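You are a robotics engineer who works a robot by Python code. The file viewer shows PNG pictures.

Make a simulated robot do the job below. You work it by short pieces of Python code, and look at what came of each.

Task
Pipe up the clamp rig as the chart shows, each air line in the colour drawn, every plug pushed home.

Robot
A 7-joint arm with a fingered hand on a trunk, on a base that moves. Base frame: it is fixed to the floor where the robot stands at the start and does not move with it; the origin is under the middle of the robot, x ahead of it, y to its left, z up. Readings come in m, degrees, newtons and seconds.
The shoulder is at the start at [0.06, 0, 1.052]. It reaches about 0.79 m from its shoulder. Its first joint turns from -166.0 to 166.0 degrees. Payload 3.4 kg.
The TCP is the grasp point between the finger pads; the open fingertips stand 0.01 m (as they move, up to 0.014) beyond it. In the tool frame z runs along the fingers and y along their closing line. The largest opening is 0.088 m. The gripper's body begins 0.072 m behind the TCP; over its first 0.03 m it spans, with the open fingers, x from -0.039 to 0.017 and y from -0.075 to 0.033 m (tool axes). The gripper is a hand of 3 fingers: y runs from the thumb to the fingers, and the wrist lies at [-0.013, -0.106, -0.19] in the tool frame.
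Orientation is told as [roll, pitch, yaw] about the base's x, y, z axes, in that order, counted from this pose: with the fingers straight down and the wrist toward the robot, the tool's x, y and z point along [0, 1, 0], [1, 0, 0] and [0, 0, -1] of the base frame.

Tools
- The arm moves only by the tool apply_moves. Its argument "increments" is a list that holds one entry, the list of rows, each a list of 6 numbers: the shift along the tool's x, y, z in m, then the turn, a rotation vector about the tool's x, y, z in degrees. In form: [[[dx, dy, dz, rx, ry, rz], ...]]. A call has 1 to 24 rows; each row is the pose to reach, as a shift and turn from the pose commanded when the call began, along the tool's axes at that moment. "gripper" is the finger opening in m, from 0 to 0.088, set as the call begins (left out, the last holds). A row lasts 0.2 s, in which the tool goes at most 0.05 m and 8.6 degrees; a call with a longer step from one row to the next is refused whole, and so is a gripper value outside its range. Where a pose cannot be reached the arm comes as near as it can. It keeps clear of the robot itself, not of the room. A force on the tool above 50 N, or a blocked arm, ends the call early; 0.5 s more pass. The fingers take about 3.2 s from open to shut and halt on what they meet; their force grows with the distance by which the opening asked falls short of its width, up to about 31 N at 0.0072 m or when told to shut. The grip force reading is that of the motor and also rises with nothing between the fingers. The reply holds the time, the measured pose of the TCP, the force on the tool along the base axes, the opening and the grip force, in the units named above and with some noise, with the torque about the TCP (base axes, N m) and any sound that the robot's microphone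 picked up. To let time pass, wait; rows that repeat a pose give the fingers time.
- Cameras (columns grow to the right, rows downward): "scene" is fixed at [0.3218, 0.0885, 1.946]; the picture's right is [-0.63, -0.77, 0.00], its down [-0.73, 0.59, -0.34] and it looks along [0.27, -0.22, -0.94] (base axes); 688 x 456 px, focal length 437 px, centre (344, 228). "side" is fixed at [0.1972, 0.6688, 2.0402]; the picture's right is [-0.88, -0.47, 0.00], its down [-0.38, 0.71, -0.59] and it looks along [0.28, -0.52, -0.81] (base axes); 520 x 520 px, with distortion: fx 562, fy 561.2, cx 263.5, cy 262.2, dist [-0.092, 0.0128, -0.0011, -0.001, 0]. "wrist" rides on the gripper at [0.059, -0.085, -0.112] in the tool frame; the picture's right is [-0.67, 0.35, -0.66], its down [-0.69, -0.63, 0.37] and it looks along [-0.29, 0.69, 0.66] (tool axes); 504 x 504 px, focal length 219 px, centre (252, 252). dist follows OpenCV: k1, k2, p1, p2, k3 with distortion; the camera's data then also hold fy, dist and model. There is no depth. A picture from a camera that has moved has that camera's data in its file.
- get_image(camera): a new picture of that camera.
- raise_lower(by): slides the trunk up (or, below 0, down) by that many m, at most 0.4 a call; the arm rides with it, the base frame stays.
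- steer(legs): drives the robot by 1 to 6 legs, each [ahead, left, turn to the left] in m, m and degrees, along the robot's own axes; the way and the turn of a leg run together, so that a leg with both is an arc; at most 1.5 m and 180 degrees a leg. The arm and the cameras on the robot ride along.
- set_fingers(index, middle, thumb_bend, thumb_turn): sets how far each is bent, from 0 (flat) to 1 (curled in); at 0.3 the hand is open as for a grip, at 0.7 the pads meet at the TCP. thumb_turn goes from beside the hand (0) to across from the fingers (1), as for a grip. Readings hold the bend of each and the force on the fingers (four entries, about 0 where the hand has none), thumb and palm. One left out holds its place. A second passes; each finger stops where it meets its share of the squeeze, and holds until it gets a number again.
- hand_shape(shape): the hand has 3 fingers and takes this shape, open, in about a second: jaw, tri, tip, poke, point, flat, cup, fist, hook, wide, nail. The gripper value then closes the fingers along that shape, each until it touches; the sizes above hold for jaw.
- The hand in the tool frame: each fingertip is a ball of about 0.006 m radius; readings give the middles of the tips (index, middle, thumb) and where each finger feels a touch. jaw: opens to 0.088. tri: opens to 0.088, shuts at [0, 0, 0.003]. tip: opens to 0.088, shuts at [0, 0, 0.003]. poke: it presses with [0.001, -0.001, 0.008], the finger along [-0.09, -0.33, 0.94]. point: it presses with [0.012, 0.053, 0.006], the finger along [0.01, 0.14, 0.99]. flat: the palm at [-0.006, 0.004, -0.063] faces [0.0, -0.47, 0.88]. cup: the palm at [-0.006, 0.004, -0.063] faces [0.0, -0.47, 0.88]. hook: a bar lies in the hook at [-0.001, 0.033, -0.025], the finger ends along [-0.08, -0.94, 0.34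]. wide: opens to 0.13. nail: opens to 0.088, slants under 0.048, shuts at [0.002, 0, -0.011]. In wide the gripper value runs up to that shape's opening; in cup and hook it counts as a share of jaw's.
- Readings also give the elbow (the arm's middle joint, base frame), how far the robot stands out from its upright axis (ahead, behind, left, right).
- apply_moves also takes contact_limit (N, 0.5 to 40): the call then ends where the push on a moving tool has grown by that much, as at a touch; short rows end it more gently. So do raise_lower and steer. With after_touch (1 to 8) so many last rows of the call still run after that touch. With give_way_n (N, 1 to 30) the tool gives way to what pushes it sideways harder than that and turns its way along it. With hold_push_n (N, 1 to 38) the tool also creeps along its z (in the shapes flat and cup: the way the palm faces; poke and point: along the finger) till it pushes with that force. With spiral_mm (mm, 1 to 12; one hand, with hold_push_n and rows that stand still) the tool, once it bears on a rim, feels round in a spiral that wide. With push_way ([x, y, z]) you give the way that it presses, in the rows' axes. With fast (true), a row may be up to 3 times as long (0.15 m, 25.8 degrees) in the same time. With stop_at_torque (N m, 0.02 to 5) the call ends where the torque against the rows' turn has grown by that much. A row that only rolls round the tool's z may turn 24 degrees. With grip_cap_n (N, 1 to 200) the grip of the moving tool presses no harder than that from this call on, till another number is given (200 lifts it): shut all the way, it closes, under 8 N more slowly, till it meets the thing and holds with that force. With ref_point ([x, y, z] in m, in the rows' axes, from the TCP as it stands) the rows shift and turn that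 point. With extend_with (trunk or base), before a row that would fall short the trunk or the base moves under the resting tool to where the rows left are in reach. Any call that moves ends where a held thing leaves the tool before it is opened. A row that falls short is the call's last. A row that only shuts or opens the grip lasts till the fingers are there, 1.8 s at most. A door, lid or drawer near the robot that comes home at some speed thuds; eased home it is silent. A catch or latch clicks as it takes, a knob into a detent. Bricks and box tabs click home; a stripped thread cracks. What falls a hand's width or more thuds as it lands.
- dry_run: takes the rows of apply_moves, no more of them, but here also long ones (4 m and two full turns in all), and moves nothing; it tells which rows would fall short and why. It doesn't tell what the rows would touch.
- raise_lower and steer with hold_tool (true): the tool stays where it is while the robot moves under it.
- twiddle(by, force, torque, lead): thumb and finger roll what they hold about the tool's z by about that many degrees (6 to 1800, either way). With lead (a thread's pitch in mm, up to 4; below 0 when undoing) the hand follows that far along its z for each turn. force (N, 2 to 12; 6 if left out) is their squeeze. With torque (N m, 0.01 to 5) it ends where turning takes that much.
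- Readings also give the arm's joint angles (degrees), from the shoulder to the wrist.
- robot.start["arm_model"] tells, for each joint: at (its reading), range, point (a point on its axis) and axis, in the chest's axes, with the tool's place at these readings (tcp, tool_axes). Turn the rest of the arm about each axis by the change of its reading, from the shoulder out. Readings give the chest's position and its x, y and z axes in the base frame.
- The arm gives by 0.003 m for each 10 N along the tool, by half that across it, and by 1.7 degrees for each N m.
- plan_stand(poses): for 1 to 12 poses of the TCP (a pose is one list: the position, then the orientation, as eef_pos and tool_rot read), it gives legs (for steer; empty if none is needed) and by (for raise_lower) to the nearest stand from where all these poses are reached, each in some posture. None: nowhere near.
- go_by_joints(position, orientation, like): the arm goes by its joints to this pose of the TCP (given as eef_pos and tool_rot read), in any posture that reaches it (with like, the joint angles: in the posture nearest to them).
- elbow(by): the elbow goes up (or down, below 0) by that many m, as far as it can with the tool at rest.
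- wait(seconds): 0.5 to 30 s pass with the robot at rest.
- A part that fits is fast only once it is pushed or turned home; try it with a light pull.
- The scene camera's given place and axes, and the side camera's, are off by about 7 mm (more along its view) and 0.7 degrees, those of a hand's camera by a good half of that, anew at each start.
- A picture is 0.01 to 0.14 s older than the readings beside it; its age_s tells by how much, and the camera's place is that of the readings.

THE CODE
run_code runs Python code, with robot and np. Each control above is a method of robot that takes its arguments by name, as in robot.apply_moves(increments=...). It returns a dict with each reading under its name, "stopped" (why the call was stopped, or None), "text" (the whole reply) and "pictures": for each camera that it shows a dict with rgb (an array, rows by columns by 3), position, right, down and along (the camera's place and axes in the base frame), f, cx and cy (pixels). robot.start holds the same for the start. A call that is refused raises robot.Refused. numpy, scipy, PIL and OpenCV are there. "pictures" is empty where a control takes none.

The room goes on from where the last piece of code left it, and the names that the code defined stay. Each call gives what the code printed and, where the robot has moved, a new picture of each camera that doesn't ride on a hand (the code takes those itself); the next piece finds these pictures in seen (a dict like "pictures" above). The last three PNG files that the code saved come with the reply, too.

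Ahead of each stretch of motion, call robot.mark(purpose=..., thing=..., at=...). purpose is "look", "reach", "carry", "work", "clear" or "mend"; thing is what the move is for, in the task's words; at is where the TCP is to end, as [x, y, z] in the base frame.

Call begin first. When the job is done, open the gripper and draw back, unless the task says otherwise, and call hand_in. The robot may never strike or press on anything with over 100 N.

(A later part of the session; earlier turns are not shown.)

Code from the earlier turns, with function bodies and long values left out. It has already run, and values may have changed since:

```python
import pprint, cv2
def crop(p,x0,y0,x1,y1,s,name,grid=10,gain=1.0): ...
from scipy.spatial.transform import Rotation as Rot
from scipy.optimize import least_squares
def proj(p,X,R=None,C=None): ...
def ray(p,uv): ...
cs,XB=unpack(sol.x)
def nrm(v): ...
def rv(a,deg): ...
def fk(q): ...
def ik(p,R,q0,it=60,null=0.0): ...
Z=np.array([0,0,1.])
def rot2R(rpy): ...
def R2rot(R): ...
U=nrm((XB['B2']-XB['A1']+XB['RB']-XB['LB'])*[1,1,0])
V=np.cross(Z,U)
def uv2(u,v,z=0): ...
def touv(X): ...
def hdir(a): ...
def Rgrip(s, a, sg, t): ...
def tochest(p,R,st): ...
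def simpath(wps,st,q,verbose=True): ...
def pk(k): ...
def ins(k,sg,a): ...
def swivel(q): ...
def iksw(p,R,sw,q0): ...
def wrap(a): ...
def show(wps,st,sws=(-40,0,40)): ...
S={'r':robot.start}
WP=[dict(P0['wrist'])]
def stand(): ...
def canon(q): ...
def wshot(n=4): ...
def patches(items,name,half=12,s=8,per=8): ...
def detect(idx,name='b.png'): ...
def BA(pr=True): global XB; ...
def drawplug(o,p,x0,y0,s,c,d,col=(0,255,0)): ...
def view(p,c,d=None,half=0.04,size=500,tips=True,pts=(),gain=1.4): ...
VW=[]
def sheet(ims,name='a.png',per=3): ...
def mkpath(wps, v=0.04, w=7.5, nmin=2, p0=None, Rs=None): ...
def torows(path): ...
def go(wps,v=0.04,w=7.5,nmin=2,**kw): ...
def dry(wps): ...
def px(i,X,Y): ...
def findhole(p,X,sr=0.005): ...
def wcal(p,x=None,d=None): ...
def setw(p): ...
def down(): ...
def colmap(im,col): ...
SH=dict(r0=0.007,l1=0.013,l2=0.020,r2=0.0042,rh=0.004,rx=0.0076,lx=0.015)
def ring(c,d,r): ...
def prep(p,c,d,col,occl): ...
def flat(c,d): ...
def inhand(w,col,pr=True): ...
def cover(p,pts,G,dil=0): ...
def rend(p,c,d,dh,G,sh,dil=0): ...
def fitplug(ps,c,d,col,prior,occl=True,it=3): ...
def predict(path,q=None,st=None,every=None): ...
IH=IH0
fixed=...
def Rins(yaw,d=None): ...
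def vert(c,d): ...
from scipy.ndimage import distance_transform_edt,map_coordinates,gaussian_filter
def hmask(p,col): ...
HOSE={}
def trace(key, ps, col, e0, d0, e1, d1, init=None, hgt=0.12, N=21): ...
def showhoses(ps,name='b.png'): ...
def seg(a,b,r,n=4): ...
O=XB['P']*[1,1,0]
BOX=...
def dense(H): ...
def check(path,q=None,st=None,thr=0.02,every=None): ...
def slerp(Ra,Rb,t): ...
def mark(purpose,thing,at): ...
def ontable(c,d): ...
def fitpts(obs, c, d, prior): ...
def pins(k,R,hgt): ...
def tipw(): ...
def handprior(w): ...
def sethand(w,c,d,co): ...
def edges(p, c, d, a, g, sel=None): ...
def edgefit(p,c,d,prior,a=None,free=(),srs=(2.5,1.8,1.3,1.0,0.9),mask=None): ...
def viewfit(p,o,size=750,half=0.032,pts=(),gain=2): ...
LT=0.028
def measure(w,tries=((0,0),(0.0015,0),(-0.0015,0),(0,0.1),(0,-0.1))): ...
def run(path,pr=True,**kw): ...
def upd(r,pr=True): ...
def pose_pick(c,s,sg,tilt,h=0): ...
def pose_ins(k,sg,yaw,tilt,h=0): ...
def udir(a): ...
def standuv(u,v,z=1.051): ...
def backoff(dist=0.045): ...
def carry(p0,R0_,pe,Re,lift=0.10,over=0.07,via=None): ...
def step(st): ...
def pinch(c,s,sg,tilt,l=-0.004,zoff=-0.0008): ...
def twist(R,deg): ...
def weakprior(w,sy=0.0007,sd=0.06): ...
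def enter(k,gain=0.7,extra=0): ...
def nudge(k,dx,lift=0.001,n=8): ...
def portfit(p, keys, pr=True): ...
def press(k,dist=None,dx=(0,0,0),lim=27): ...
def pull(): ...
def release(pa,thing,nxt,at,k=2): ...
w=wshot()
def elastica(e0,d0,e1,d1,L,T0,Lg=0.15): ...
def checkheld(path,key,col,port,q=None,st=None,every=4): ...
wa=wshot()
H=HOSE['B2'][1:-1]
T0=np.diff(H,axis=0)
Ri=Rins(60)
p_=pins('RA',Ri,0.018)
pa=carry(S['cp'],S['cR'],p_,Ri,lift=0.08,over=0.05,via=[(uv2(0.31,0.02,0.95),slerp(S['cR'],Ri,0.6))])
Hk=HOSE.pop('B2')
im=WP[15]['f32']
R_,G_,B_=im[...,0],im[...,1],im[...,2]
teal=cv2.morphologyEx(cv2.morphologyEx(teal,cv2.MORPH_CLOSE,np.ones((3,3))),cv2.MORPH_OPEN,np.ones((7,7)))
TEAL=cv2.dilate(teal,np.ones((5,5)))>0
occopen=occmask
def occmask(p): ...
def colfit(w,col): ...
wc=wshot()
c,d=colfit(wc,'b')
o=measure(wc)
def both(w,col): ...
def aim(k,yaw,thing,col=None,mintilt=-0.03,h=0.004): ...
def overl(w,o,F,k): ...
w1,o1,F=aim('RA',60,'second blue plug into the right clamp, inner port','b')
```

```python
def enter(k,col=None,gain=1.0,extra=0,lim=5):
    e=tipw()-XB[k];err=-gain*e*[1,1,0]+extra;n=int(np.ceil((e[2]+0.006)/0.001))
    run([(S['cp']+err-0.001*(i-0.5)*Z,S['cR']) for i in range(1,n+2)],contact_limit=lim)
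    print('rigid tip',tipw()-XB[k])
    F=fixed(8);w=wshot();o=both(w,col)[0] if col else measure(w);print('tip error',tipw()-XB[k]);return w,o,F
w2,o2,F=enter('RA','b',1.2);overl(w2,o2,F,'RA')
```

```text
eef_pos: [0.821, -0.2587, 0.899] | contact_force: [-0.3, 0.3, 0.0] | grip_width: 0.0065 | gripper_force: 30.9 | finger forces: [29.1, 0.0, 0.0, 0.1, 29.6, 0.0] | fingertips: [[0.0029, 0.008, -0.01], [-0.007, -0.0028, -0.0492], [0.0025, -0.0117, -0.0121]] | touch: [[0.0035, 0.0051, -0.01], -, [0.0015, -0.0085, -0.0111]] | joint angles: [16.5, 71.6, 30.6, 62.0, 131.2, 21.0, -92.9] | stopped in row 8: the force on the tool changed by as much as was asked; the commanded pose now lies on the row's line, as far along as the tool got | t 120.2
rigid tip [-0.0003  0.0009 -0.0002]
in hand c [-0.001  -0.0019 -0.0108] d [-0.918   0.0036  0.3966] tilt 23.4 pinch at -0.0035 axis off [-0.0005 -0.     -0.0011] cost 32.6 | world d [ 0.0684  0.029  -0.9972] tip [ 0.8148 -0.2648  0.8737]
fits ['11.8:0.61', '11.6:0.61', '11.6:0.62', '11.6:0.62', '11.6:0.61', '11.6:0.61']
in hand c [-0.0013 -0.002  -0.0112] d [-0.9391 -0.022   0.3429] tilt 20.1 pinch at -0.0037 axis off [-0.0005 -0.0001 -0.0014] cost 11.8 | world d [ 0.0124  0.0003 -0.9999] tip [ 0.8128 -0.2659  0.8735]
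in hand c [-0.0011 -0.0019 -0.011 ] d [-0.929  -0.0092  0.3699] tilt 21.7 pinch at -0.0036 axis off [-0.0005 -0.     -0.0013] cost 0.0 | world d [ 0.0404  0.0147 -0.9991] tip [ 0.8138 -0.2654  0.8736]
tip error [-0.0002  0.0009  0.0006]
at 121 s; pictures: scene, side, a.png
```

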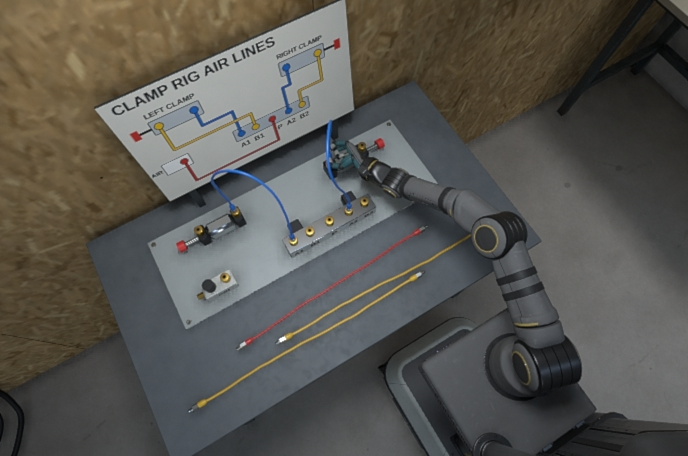

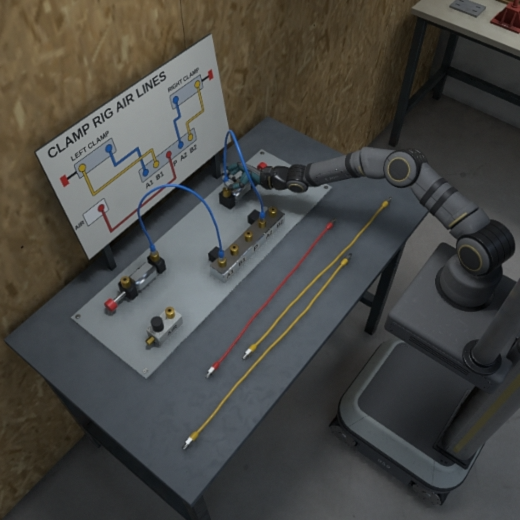

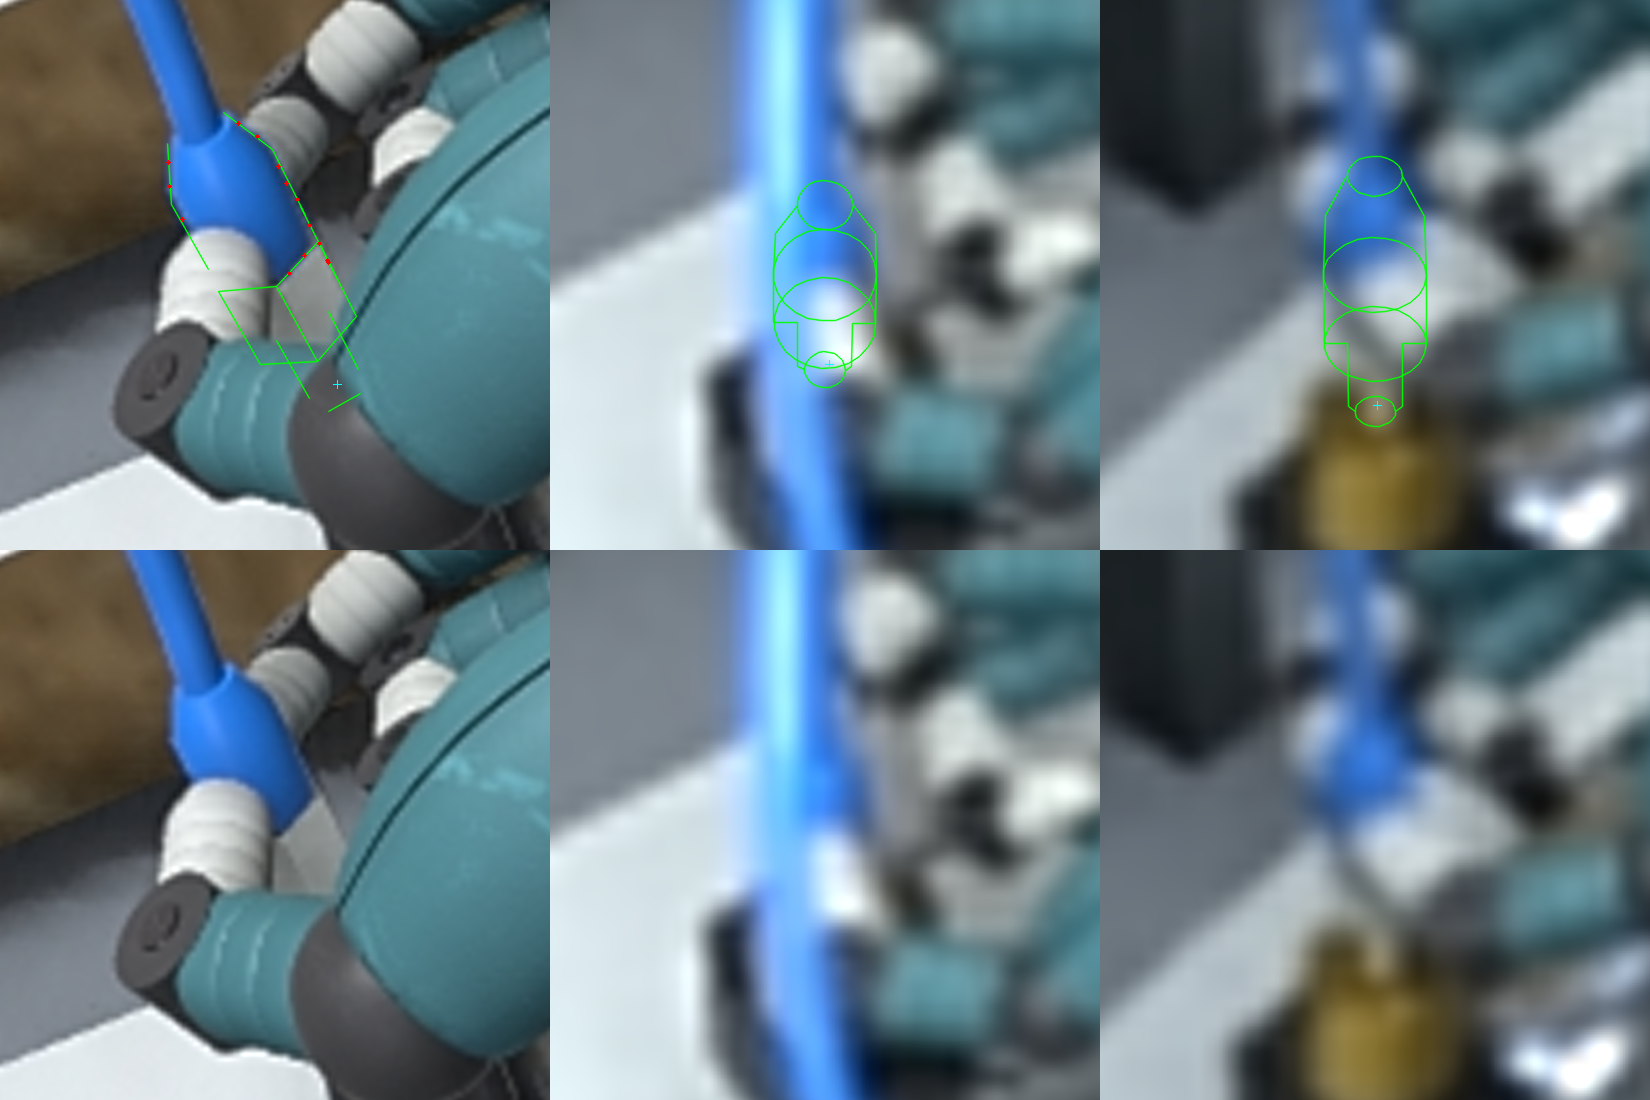

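```python
def slide(k,dx,col=None,lim=6):
    dx=np.array(dx);p=S['cp']
    run([(p+dx*min(1,i/3)-max(0.0002*i,0.001*(i-2.4))*Z,S['cR']) for i in range(1,10)],contact_limit=lim)
    print('rigid tip',tipw()-XB[k])
    F=fixed(8);w=wshot();o=both(w,col)[0] if col else measure(w);print('tip error',tipw()-XB[k]);return w,o,F
w2,o2,F=slide('RA',[-0.0009,-0.0017,0],'b');overl(w2,o2,F,'RA')
```

```text
eef_pos: [0.8205, -0.2592, 0.9003] | contact_force: [1.0, 0.0, 3.5] | grip_width: 0.0073 | gripper_force: 31.1 | finger forces: [31.0, 0.0, 0.1, 0.0, 29.4, 0.0] | fingertips: [[0.0028, 0.007, -0.0107], [-0.007, -0.0028, -0.0492], [0.0017, -0.0119, -0.0115]] | touch: [[0.0019, 0.0049, -0.0095], -, [0.0017, -0.009, -0.012]] | joint angles: [16.6, 71.7, 30.5, 62.0, 130.9, 21.1, -92.6] | stopped in row 8: the force on the tool changed by as much as was asked; the commanded pose now lies on the row's line, as far along as the tool got | t 122.7
rigid tip [-0.0006  0.0004  0.0019]
in hand c [-0.0011 -0.0023 -0.0111] d [-0.9313 -0.0038  0.3643] tilt 21.4 pinch at -0.0031 axis off [-0.0005  0.0001 -0.0012] cost 29.9 | world d [ 0.0422  0.0055 -0.9991] tip [ 0.8129 -0.266   0.8749]
fits ['12.3:0.60', '12.2:0.60', '9.4:0.60', '12.2:0.60', '12.0:0.60', '12.1:0.60']
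in hand c [-0.0013 -0.0024 -0.0115] d [-0.9473 -0.0231  0.3194] tilt 18.6 pinch at -0.0032 axis off [-0.0005  0.0001 -0.0014] cost 12.3 | world d [-0.0028 -0.0195 -0.9998] tip [ 0.8114 -0.2669  0.8749]
in hand c [-0.0012 -0.0024 -0.0113] d [-0.9396 -0.0135  0.342 ] tilt 20.0 pinch at -0.0032 axis off [-0.0005  0.0001 -0.0013] cost 0.0 | world d [ 0.0197 -0.007  -0.9998] tip [ 0.8122 -0.2664  0.8749]
tip error [-0.0018 -0.0002  0.0019]
at 123 s; pictures: scene, side, a.png
```

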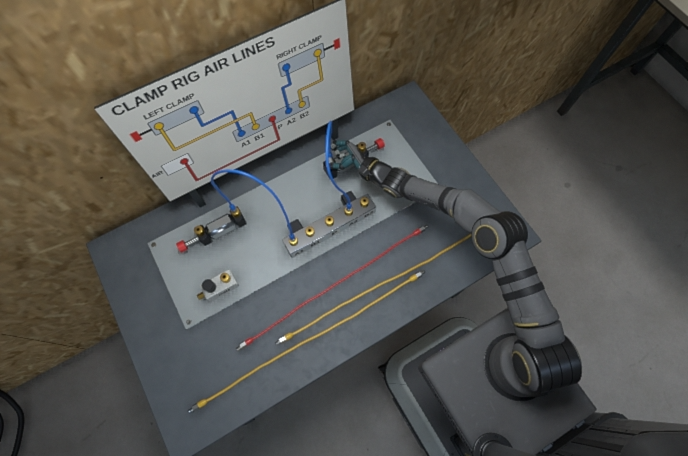

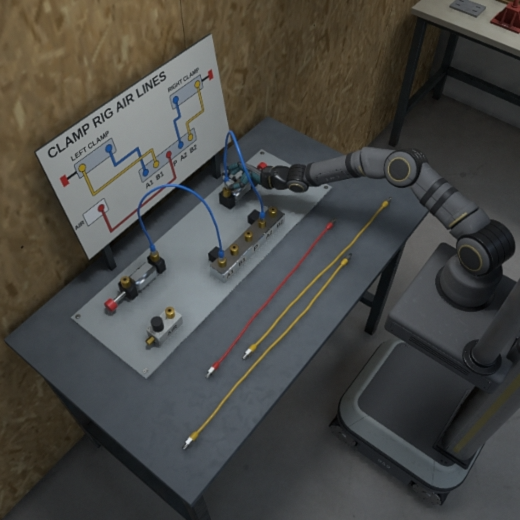

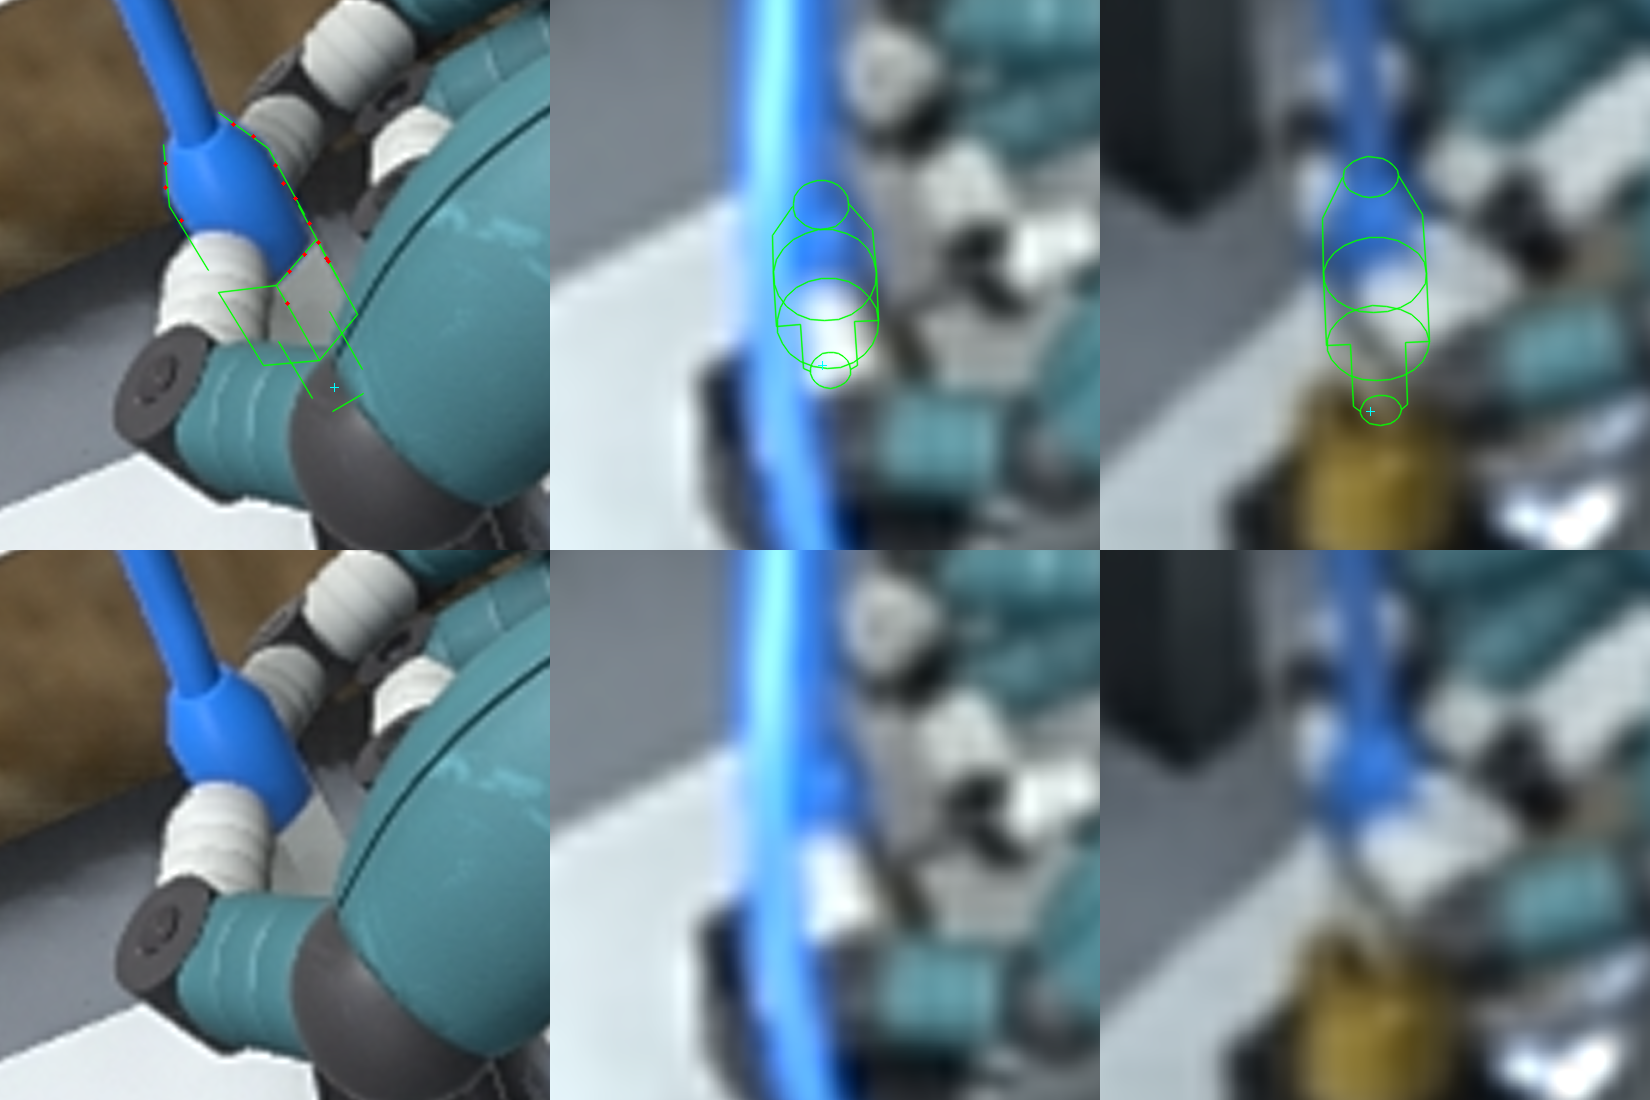

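```python
mark('mend','second blue plug into the right clamp, inner port',S['cp']-0.014*Z)
def slide(k,dx,col=None,lim=8,lift=0.0,n=11):
    dx=np.array(dx);p=S['cp']
    run([(p+dx*min(1,i/2)+(lift-0.001*max(0,i-2))*Z,S['cR']) for i in range(1,n+1)],contact_limit=lim)
    print('rigid tip',tipw()-XB[k])
    F=fixed(8);w=wshot();o=both(w,col)[0] if col else measure(w);print('tip error',tipw()-XB[k]);return w,o,F
w2,o2,F=slide('RA',[0.002,0.0003,0],'b',lift=0.0005);overl(w2,o2,F,'RA')
```

```text
eef_pos: [0.8219, -0.2601, 0.8997] | contact_force: [-0.3, -0.1, 2.9] | grip_width: 0.0073 | gripper_force: 31.3 | finger forces: [32.5, 0.0, 0.0, 0.0, 29.4, 0.0] | fingertips: [[0.0029, 0.0067, -0.0105], [-0.007, -0.0028, -0.0492], [0.0018, -0.0115, -0.0122]] | touch: [[0.0021, 0.0044, -0.0089], -, [0.0016, -0.0089, -0.0123]] | joint angles: [16.2, 72.0, 30.4, 61.2, 130.5, 20.8, -92.0] | stopped in row 9: the force on the tool changed by as much as was asked; the commanded pose now lies on the row's line, as far along as the tool got | t 125.0
rigid tip [-0.0004 -0.0011  0.0013]
in hand c [-0.0024 -0.0022 -0.0115] d [-0.9708  0.0088  0.2397] tilt 13.9 pinch at -0.0046 axis off [-0.0003  0.0001 -0.0012] cost 29.8 | world d [-0.0304 -0.1039 -0.9941] tip [ 0.812  -0.2706  0.8733]
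fits ['9.1:0.56', '8.5:0.55', '9.2:0.56', '9.9:0.55', '9.8:0.55', '10.1:0.55']
in hand c [-0.0023 -0.0026 -0.0117] d [-0.9744 -0.0187  0.224 ] tilt 12.9 pinch at -0.0044 axis off [-0.0003 -0.0001 -0.0013] cost 10.1 | world d [-0.0619 -0.099  -0.9932] tip [ 0.8107 -0.2704  0.8736]
in hand c [-0.0024 -0.0024 -0.0116] d [-0.9727 -0.005   0.2318] tilt 13.4 pinch at -0.0045 axis off [-0.0003  0.     -0.0013] cost 0.0 | world d [-0.0462 -0.1015 -0.9938] tip [ 0.8113 -0.2705  0.8735]
tip error [-0.0026 -0.0042  0.0005]
at 125 s; pictures: scene, side, a.png
```

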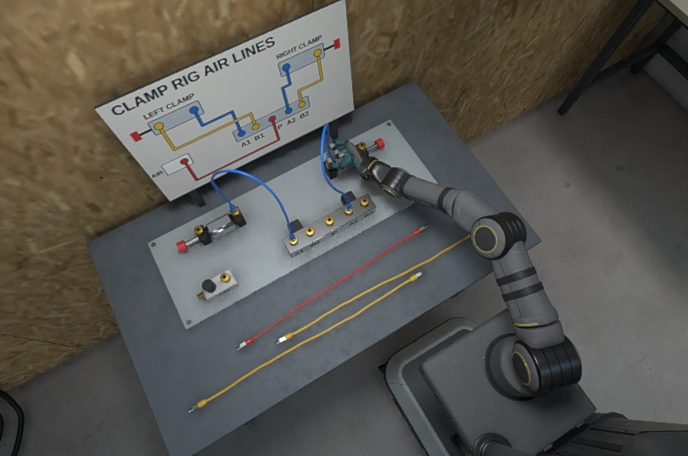

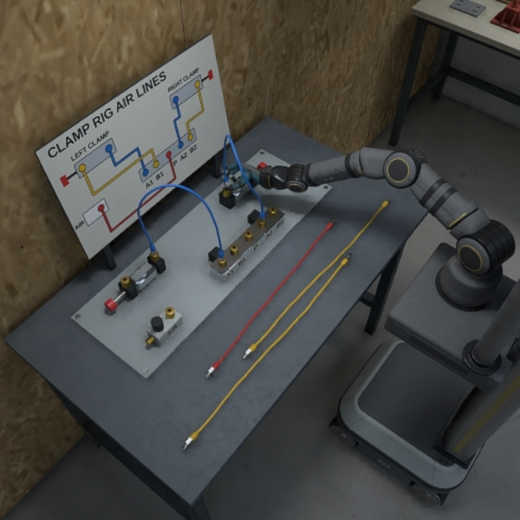

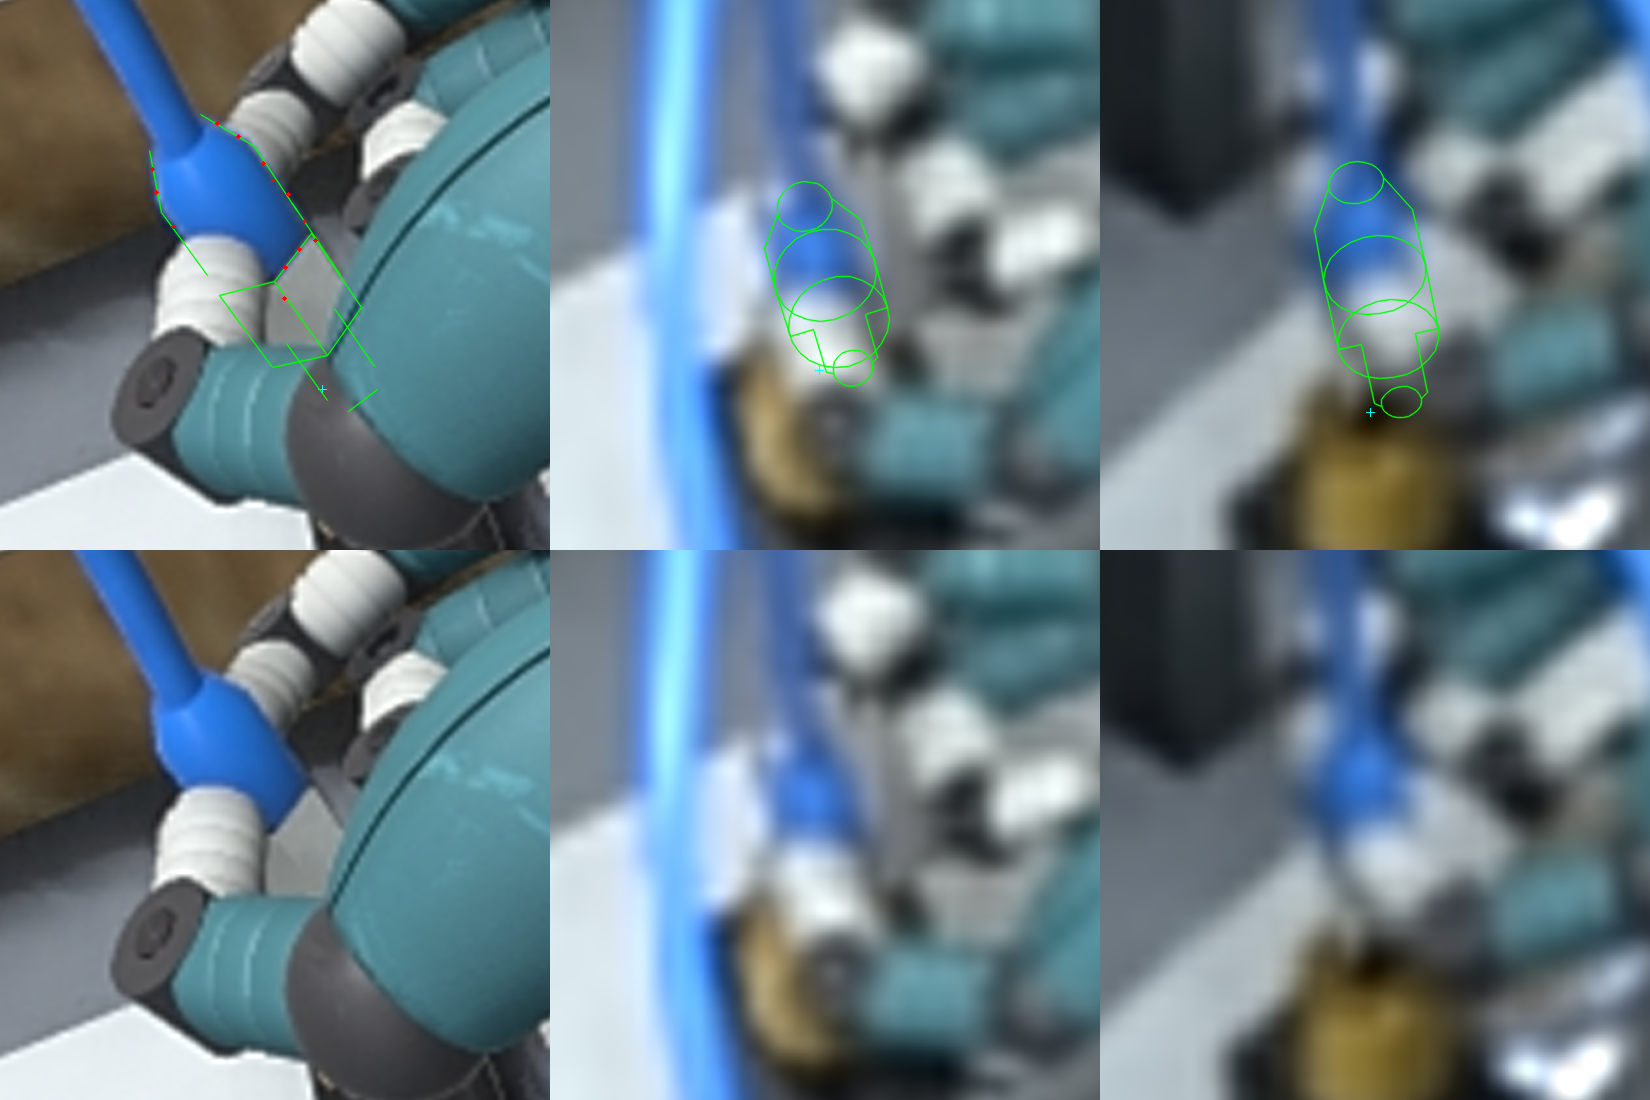

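```python
def prior2(w,sy,sd,ymid=None):
    t=w['tips'];mid=(t[0]+t[2])/2;mid[1]=0.5*mid[1]+0.5*(-0.0023);ax=nrm([0.03,1,0.05])
    def prior(c,d):
        ct=w['tR'].T@(c-w['tp']);dt=w['tR'].T@d;q=ct+dt*((mid-ct)@dt)-mid
        return [q@ax/sy,dt@ax/sd]
    return prior
print(len(WP))
for i,k,c0,d0 in [(10,None,[0.002,-0.003,-0.011],[-0.966,0,0.26]),(42,None,[-0.0015,-0.002,-0.0105],[-0.92,0,0.39]),(16,'A1',[0.0023,-0.003,-0.012],[-1,0.08,-0.07]),(17,'A1',[0.0035,-0.0027,-0.0116],[-1,0.05,-0.02]),(19,'A1',[0.004,-0.0027,-0.0116],[-1,0.05,-0.02])]+[(i,'RA',[-0.0015,-0.002,-0.011],[-0.94,0.0,0.33]) for i in range(43,48)]:
    p=WP[i];c,d,co=fitplug([p],p['tp']+p['tR']@c0,p['tR']@nrm(d0),'b',prior2(p,0.0002,0.5))
    print(i,'col ',p['tR'].T@(c-p['tp']),p['tR'].T@d,'w',d,(c+LT*d-XB[k]) if k else '','%.0f'%co)
    o=edgefit(p,c,d,prior2(p,0.0005,0.3));c,d=o['c'],o['d']
    print(i,'edge',p['tR'].T@(c-p['tp']),p['tR'].T@d,'w',d,(c+LT*d-XB[k]) if k else '','%.0f'%o['score'])
sheet([view(WP[i],WP[i]['tp']+WP[i]['tR']@[0.002,-0.002,-0.012],None,half=0.024,size=550,tips=False,gain=1.6) for i in (42,44,45,46,47,17)])
```

```text
48
10 col  [ 0.0014 -0.0026 -0.0109] [-0.9781 -0.0855  0.1899] w [-0.218  -0.9737  0.0661]  17
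10 edge [ 0.0025 -0.0024 -0.0113] [-0.9757 -0.1063  0.1915] w [-0.2384 -0.9691  0.064 ]  14
42 col  [-0.0011 -0.0022 -0.0096] [-0.8754 -0.0006  0.4834] w [-0.8096 -0.5662 -0.1548]  21
42 edge [-0.0024 -0.0031 -0.0102] [-0.9306 -0.1561  0.3312] w [-0.8986 -0.4387  0.007 ]  8
16 col  [ 0.0027 -0.0028 -0.0118] [-0.9923  0.1189 -0.0354] w [-0.0149 -0.0643 -0.9978] [ 0.0017 -0.0004 -0.0021] 50
16 edge [ 0.003  -0.0032 -0.0111] [-0.9885  0.1463  0.0394] w [ 0.0579 -0.0963 -0.9937] [ 0.0045 -0.001  -0.0016] 17
17 col  [ 0.0041 -0.0026 -0.0117] [-0.9982  0.0513  0.0297] w [ 0.0541 -0.0006 -0.9985] [ 0.0018 -0.0017 -0.0066] 50
17 edge [ 0.004  -0.0028 -0.0111] [-0.9977  0.0516  0.0445] w [ 0.0689 -0.0018 -0.9976] [ 0.0029 -0.0016 -0.0066] 19
19 col  [ 0.0061 -0.0026 -0.0121] [-0.9976  0.0658  0.0234] w [ 0.0453 -0.0129 -0.9989] [ 0.0003 -0.001  -0.0117] 53
19 edge [ 0.0059 -0.0027 -0.0122] [-0.9972  0.0724 -0.0189] w [ 0.0027 -0.0169 -0.9999] [-0.001  -0.0011 -0.012 ] 17
43 col  [-0.0022 -0.0026 -0.0105] [-0.9478 -0.2078  0.2418] w [-0.2811  0.0309 -0.9592] [-0.0086  0.0034  0.0184] 29
43 edge [-0.0019 -0.0021 -0.0109] [-0.9503 -0.1189  0.2877] w [-0.1872  0.0052 -0.9823] [-0.0058  0.0021  0.0183] 9
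44 col  [-0.002  -0.0024 -0.0105] [-0.9444 -0.1666  0.2836] w [-0.1339  0.0446 -0.99  ] [-0.0035  0.002   0.0026] 28
44 edge [-0.0018 -0.0019 -0.011 ] [-0.9478 -0.0843  0.3074] w [-0.0563  0.0091 -0.9984] [-0.0012  0.0005  0.0026] 9
45 col  [-0.0018 -0.0028 -0.0109] [-0.9428 -0.1685  0.2877] w [-0.1353  0.0514 -0.9895] [-0.0058  0.0024  0.0002] 24
45 edge [-0.0016 -0.0024 -0.0113] [-0.951  -0.1044  0.291 ] w [-0.0851  0.0112 -0.9963] [-0.0043  0.0008  0.0003] 10
46 col  [-0.0019 -0.003  -0.011 ] [-0.9518 -0.158   0.2628] w [-0.1425  0.0231 -0.9895] [-0.0068  0.0011  0.0014] 27
46 edge [-0.0017 -0.0026 -0.0114] [-0.9571 -0.0874  0.2764] w [-0.0804 -0.0129 -0.9967] [-0.005  -0.0004  0.0016] 10
47 col  [-0.0027 -0.0025 -0.0116] [-0.9794 -0.0436  0.197 ] w [-0.0983 -0.1043 -0.9897] [-0.0043 -0.0043  0.0003] 28
47 edge [-0.0025 -0.0029 -0.0117] [-0.9809 -0.076   0.179 ] w [-0.1346 -0.0975 -0.9861] [-0.0056 -0.004   0.0006] 12
at 125 s; pictures: a.png
```

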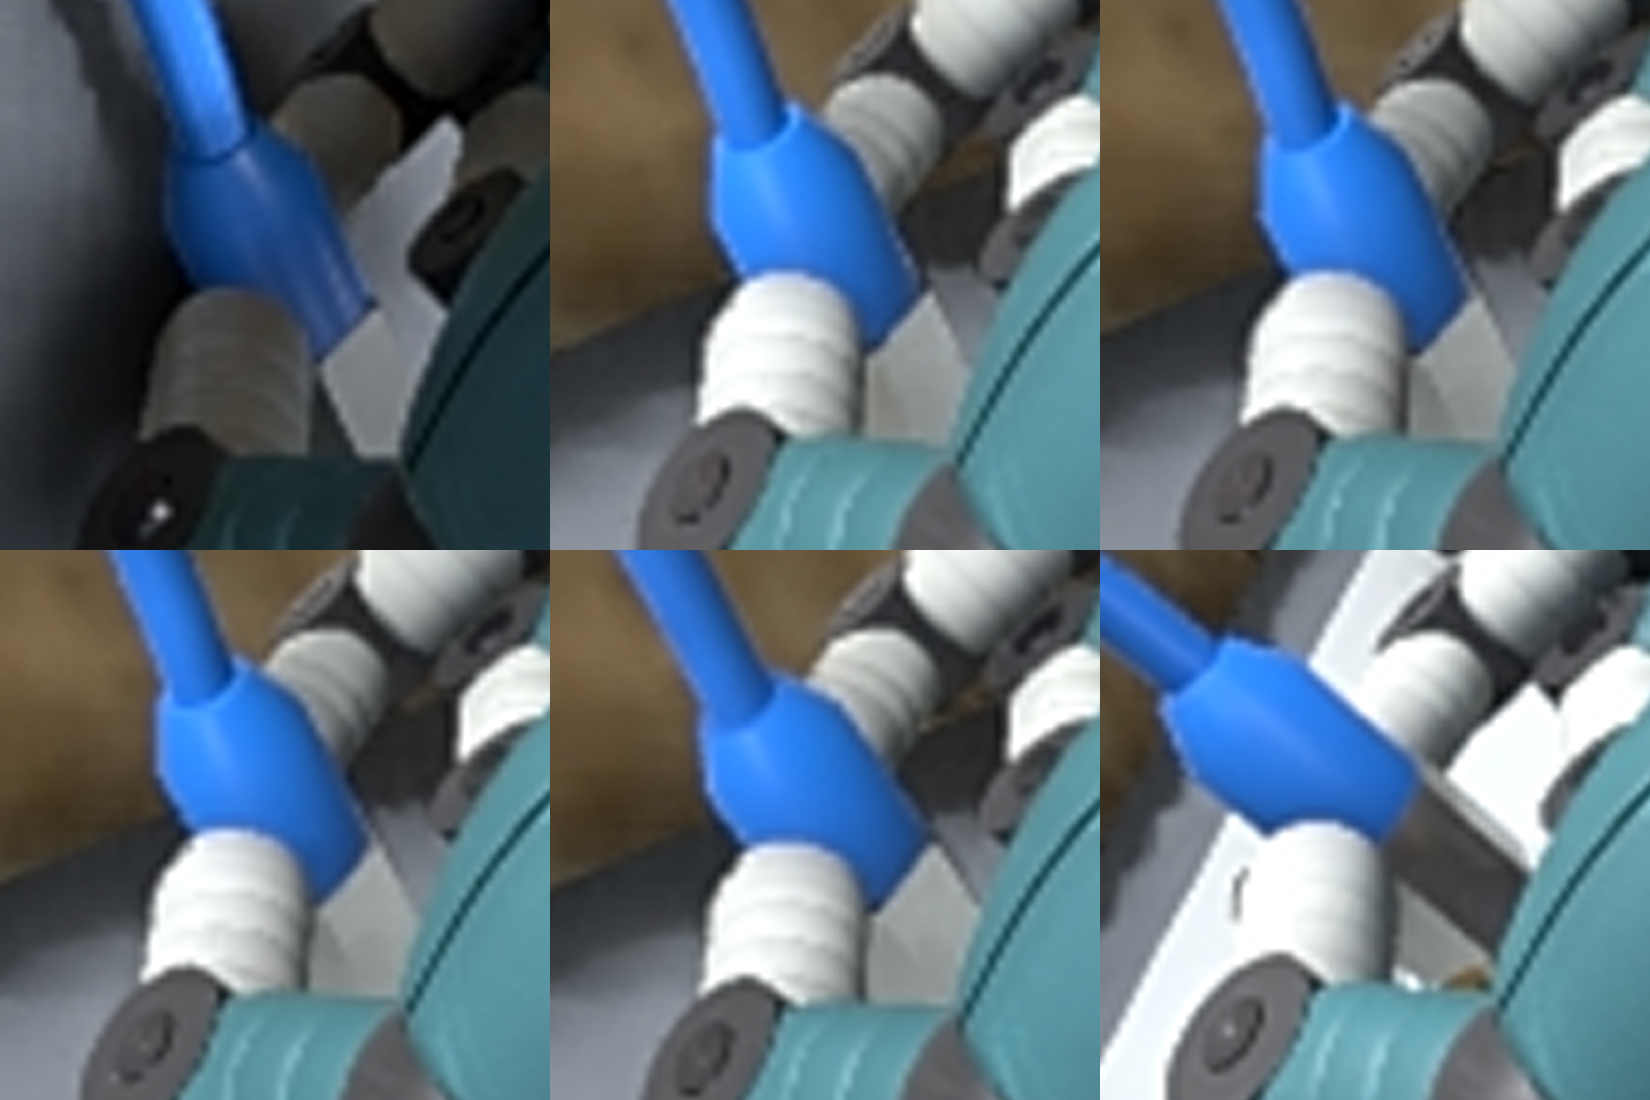

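```python
def chroma(im,col):
    R,G,B=im[...,0],im[...,1],im[...,2]
    return {'b':B-0.5*R-0.5*G-8,'r':R-0.5*G-0.5*B-4,'y':0.5*(R+G)-B-5}[col].clip(0)
def hosefit(w,F,col,c,d,Lh=0.075,sd=0.07,show=True):
    # plug + first stretch of hose, centre lines in all cameras + sleeve outline in the wrist picture
    a=nrm(np.cross(d,c-w['C']));b=np.cross(d,a);c0,d0=c.copy(),d.copy();x=np.zeros(12);pr=prior2(w,0.0006,sd)
    def un(x): return c0+0.001*x[:3],nrm(d0+0.03*(a*x[3]+b*x[4]))
    def curve(x,s):
        c,d=un(x);s=np.asarray(s,float);ss=np.linspace(0,Lh+0.005,41);t=ss/0.05
        ang=np.outer(x[5]*0.1*t+x[7]*0.1*t*t+x[9]*0.01,a)+np.outer(x[6]*0.1*t+x[8]*0.1*t*t+x[10]*0.01,b);n=np.linalg.norm(ang,axis=1)[:,None]+1e-12
        T=-d*np.cos(n)+ang/n*np.sin(n);P=c-0.0205*d+np.vstack([np.zeros(3),np.cumsum((T[1:]+T[:-1])/2,0)*(ss[1])])
        P=np.vstack([c,P]);ss=np.concatenate([[-0.0205],ss]);return np.stack([np.interp(s,ss,P[:,j]) for j in range(3)],1)
    om=occmask(w)
    for it in range(4):
        M=[]
        for p in [w]+F:
            isw=p is w;ss=np.arange(0.006,Lh*min(1,(it+1)/2.5),0.006) if isw else np.arange(-0.008,Lh*min(1,(it+1)/2.5),0.007)
            ch=colmap(p['f32'],col) if isw else chroma(p['f32'],col)
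            uv=proj(p,curve(x,ss));tv=proj(p,curve(x,ss+0.001))-uv;tv/=np.linalg.norm(tv,axis=1)[:,None]
            for s,u,t in zip(ss,uv,tv):
                nv=np.array([t[1],-t[0]]);hw=11 if isw else (4.5 if s<0 else 3.5);off=np.linspace(-hw,hw,61);Q=u+off[:,None]*nv-0.5
                if isw and (Q.min()<0 or Q.max()>503 or om[Q[10:-10,1].astype(int),Q[10:-10,0].astype(int)].any()): continue
                v=map_coordinates(ch,[Q[:,1],Q[:,0]],order=1)
                if v.max()<(0.8 if isw else 15) or max(v[0],v[-1])>0.35*v.max(): continue
                v=(v-0.4*v.max()).clip(0,(0.2 if isw else 1)*v.max());m=v@off/v.sum()
                M.append((p,s,u+m*nv,nv,0.4 if isw else 0.25))
        c,d=un(x);G,v=prep(w,c,d,col,True);ok=~om[G[:,1].astype(int),G[:,0].astype(int)];G,v=G[ok],v[ok]
        def f(x):
            c,d=un(x);P=curve(x,[m[1] for m in M]+[0,0.008]);e=np.array([(proj(m[0],X)-m[2])@m[3]/m[4] for m,X in zip(M,P)])
            return np.concatenate([np.sign(e)*np.sqrt(4*np.log1p(e*e/4)),(rend(w,c,d,nrm(P[-2]-P[-1]),G,SH,x[11])-v)/0.9,pr(c,d),x[7:9]/1.2,x[9:11]/2,[x[11]/0.3]])
        s_=least_squares(f,x,jac=lambda x:np.stack([(f(x+0.03*e)-f(x-0.03*e))/0.06 for e in np.eye(len(x))],1),max_nfev=10);x=s_.x
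    c,d=un(x);cov=np.linalg.inv(s_.jac.T@s_.jac+1e-6*np.eye(12));J=np.zeros((3,12));J[:,:3]=np.eye(3)*0.001;J[:,3]=a*0.03*LT;J[:,4]=b*0.03*LT
    print('hosefit n',[sum(m[0] is p for m in M) for p in [w]+F],'bend',x[5:11],'tip sd',np.sqrt(np.diag(J@cov@J.T)))
    ims=[]
    for p in [w]+F:
        im=view(p,c-0.02*d,None,half=0.06,size=550,tips=False,gain=1.6);_,x0,y0,s=VW[-1];drawplug(im,p,x0,y0,s,c,d)
        cv2.polylines(im,[((proj(p,curve(x,np.linspace(0,Lh,20)))-[x0,y0])*s).astype(np.int32)],False,(0,255,0),1,cv2.LINE_AA)
        for m in M:
            if m[0] is p: cv2.circle(im,tuple(int(q) for q in (m[2]-[x0,y0])*s),2,(255,0,0) if col!='r' else (0,255,255),-1)
        ims.append(im)
    sethand(w,c,d,s_.cost);return c,d,ims
c,d,ims=hosefit(w2,F,'b',S['p']+S['R']@IH['c'],S['R']@IH['d']);print(tipw()-XB['RA']);sheet(ims)
```

```text
hosefit n [12, 4, 12] bend [0.0137 0.4205 0.2333 0.0849 2.9611 0.1436] tip sd [0.0013 0.0005 0.0004]
in hand c [-0.0025 -0.0025 -0.0107] d [-0.9618 -0.0328  0.2719] tilt 15.8 pinch at -0.0049 axis off [-0.0002  0.0001 -0.0007] cost 18.6 | world d [-0.0416 -0.0518 -0.9978] tip [ 0.8119 -0.2685  0.8729]
[-0.0021 -0.0022 -0.0001]
at 125 s; pictures: a.png
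```

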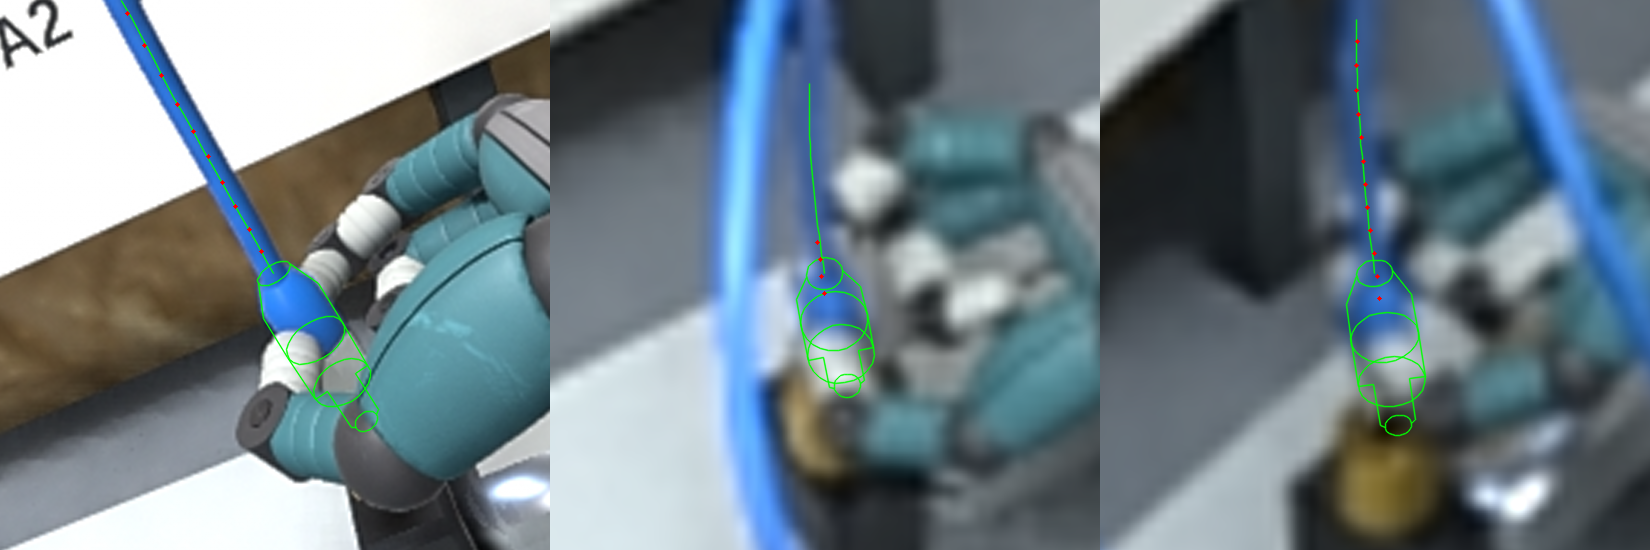

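```python
def scenept(p,uv):
    C,dv=ray(p,uv);best=None
    n=nrm(np.cross(XB['hBR']-XB['hBL'],XB['hTL']-XB['hBL']));t=(XB['hBL']-C)@n/(dv@n);X=C+t*dv;q=touv(X)
    if t>0 and -0.35<q[0]<0.23 and 0.9<q[2]<1.25: return X
    ts=np.arange(0.05,0.7,0.001);X=C+ts[:,None]*dv;Q=np.stack([(X-O)@U,(X-O)@V,X[:,2]],1);hit=np.zeros(len(ts),bool)
    for k,b in BOX.items():
        if k!='chart': hit|=(Q[:,0]>b[0])&(Q[:,0]<b[1])&(Q[:,1]>b[2])&(Q[:,1]<b[3])&(Q[:,2]<b[4])
    return X[hit.argmax()] if hit.any() else None
HM=np.full((504,504),255,np.uint8);cv2.fillPoly(HM,[np.array([(215,300),(245,255),(315,198),(400,212),(504,222),(504,504),(425,504),(395,385),(345,320),(300,362),(225,348)])],0)
def register(pa_,pb,col):
    g=lambda p:cv2.cvtColor((np.sqrt(p['f32']/255)*255).astype(np.uint8),cv2.COLOR_RGB2GRAY)
    m=HM.copy();cv2.fillPoly(m,[np.array([(0,0),(150,0),(280,270),(200,290),(120,130),(0,60)])],0) if col else None
    a=cv2.goodFeaturesToTrack(g(pa_),80,0.01,8,mask=m);b,stt,er=cv2.calcOpticalFlowPyrLK(g(pa_),g(pb),a,None,winSize=(13,13),maxLevel=2)
    X=[scenept(pa_,u+0.5) for u in a[:,0]];ok=[i for i,x in enumerate(X) if x is not None and stt[i]];X=np.array([X[i] for i in ok]);b=b[ok,0]+0.5
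    s=least_squares(lambda x:(proj(pb,X,Rot.from_rotvec(x[:3]).as_matrix()@pa_['R'],pa_['C']+x[3:])-b).ravel(),np.zeros(6),loss='cauchy',f_scale=0.2,x_scale=0.001)
    s=least_squares(lambda x:(proj(pb,X,Rot.from_rotvec(x[:3]).as_matrix()@pa_['R'],pa_['C']+x[3:])-b).ravel(),s.x,loss='cauchy',f_scale=0.2,x_scale=0.001)
    dR=Rot.from_rotvec(s.x[:3]).as_matrix();return pa_['C']+s.x[3:]+dR@(pa_['tp']-pa_['C']),dR@pa_['tR'],len(X),np.median(np.abs(s.fun))
for i,ct,dt in [(44,[-0.0017,-0.0013,-0.0103],[-0.935,-0.0369,0.3526]),(45,[-0.0011,-0.0019,-0.011],[-0.929,-0.0092,0.3699]),(46,[-0.0012,-0.0024,-0.0113],[-0.9396,-0.0135,0.342]),(47,[-0.0024,-0.0024,-0.0116],[-0.9727,-0.005,0.2318])]:
    tp,tR,n,e=register(WP[46],WP[i],'b');print(i,tp,WP[i]['tp'],n,'%.2f'%e,'c',tp+tR@ct-XB['RA'],'tip',tp+tR@(ct+LT*nrm(dt))-XB['RA'])
print(len(WP));crop(WP[47],0,0,504,504,2,'a.png',grid=0,gain=1.5);
```

```text
44 [ 0.823  -0.2583  0.9031] [ 0.8228 -0.2588  0.9017] 71 0.07 c [0.0015 0.0009 0.0319] tip [0.0017 0.0014 0.0039]
45 [ 0.821  -0.258   0.9004] [ 0.821  -0.2587  0.899 ] 71 0.05 c [-0.0013  0.0012  0.0301] tip [-0.0001  0.0016  0.0021]
46 [ 0.8205 -0.2592  0.9003] [ 0.8205 -0.2592  0.9003] 71 0.00 c [-0.0024  0.0001  0.0299] tip [-0.0018 -0.0001  0.0019]
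47 [ 0.8223 -0.2586  0.9003] [ 0.8219 -0.2601  0.8997] 71 0.05 c [-0.0009  0.0001  0.0289] tip [-0.0022 -0.0027  0.001 ]
48
at 125 s; pictures: a.png
```

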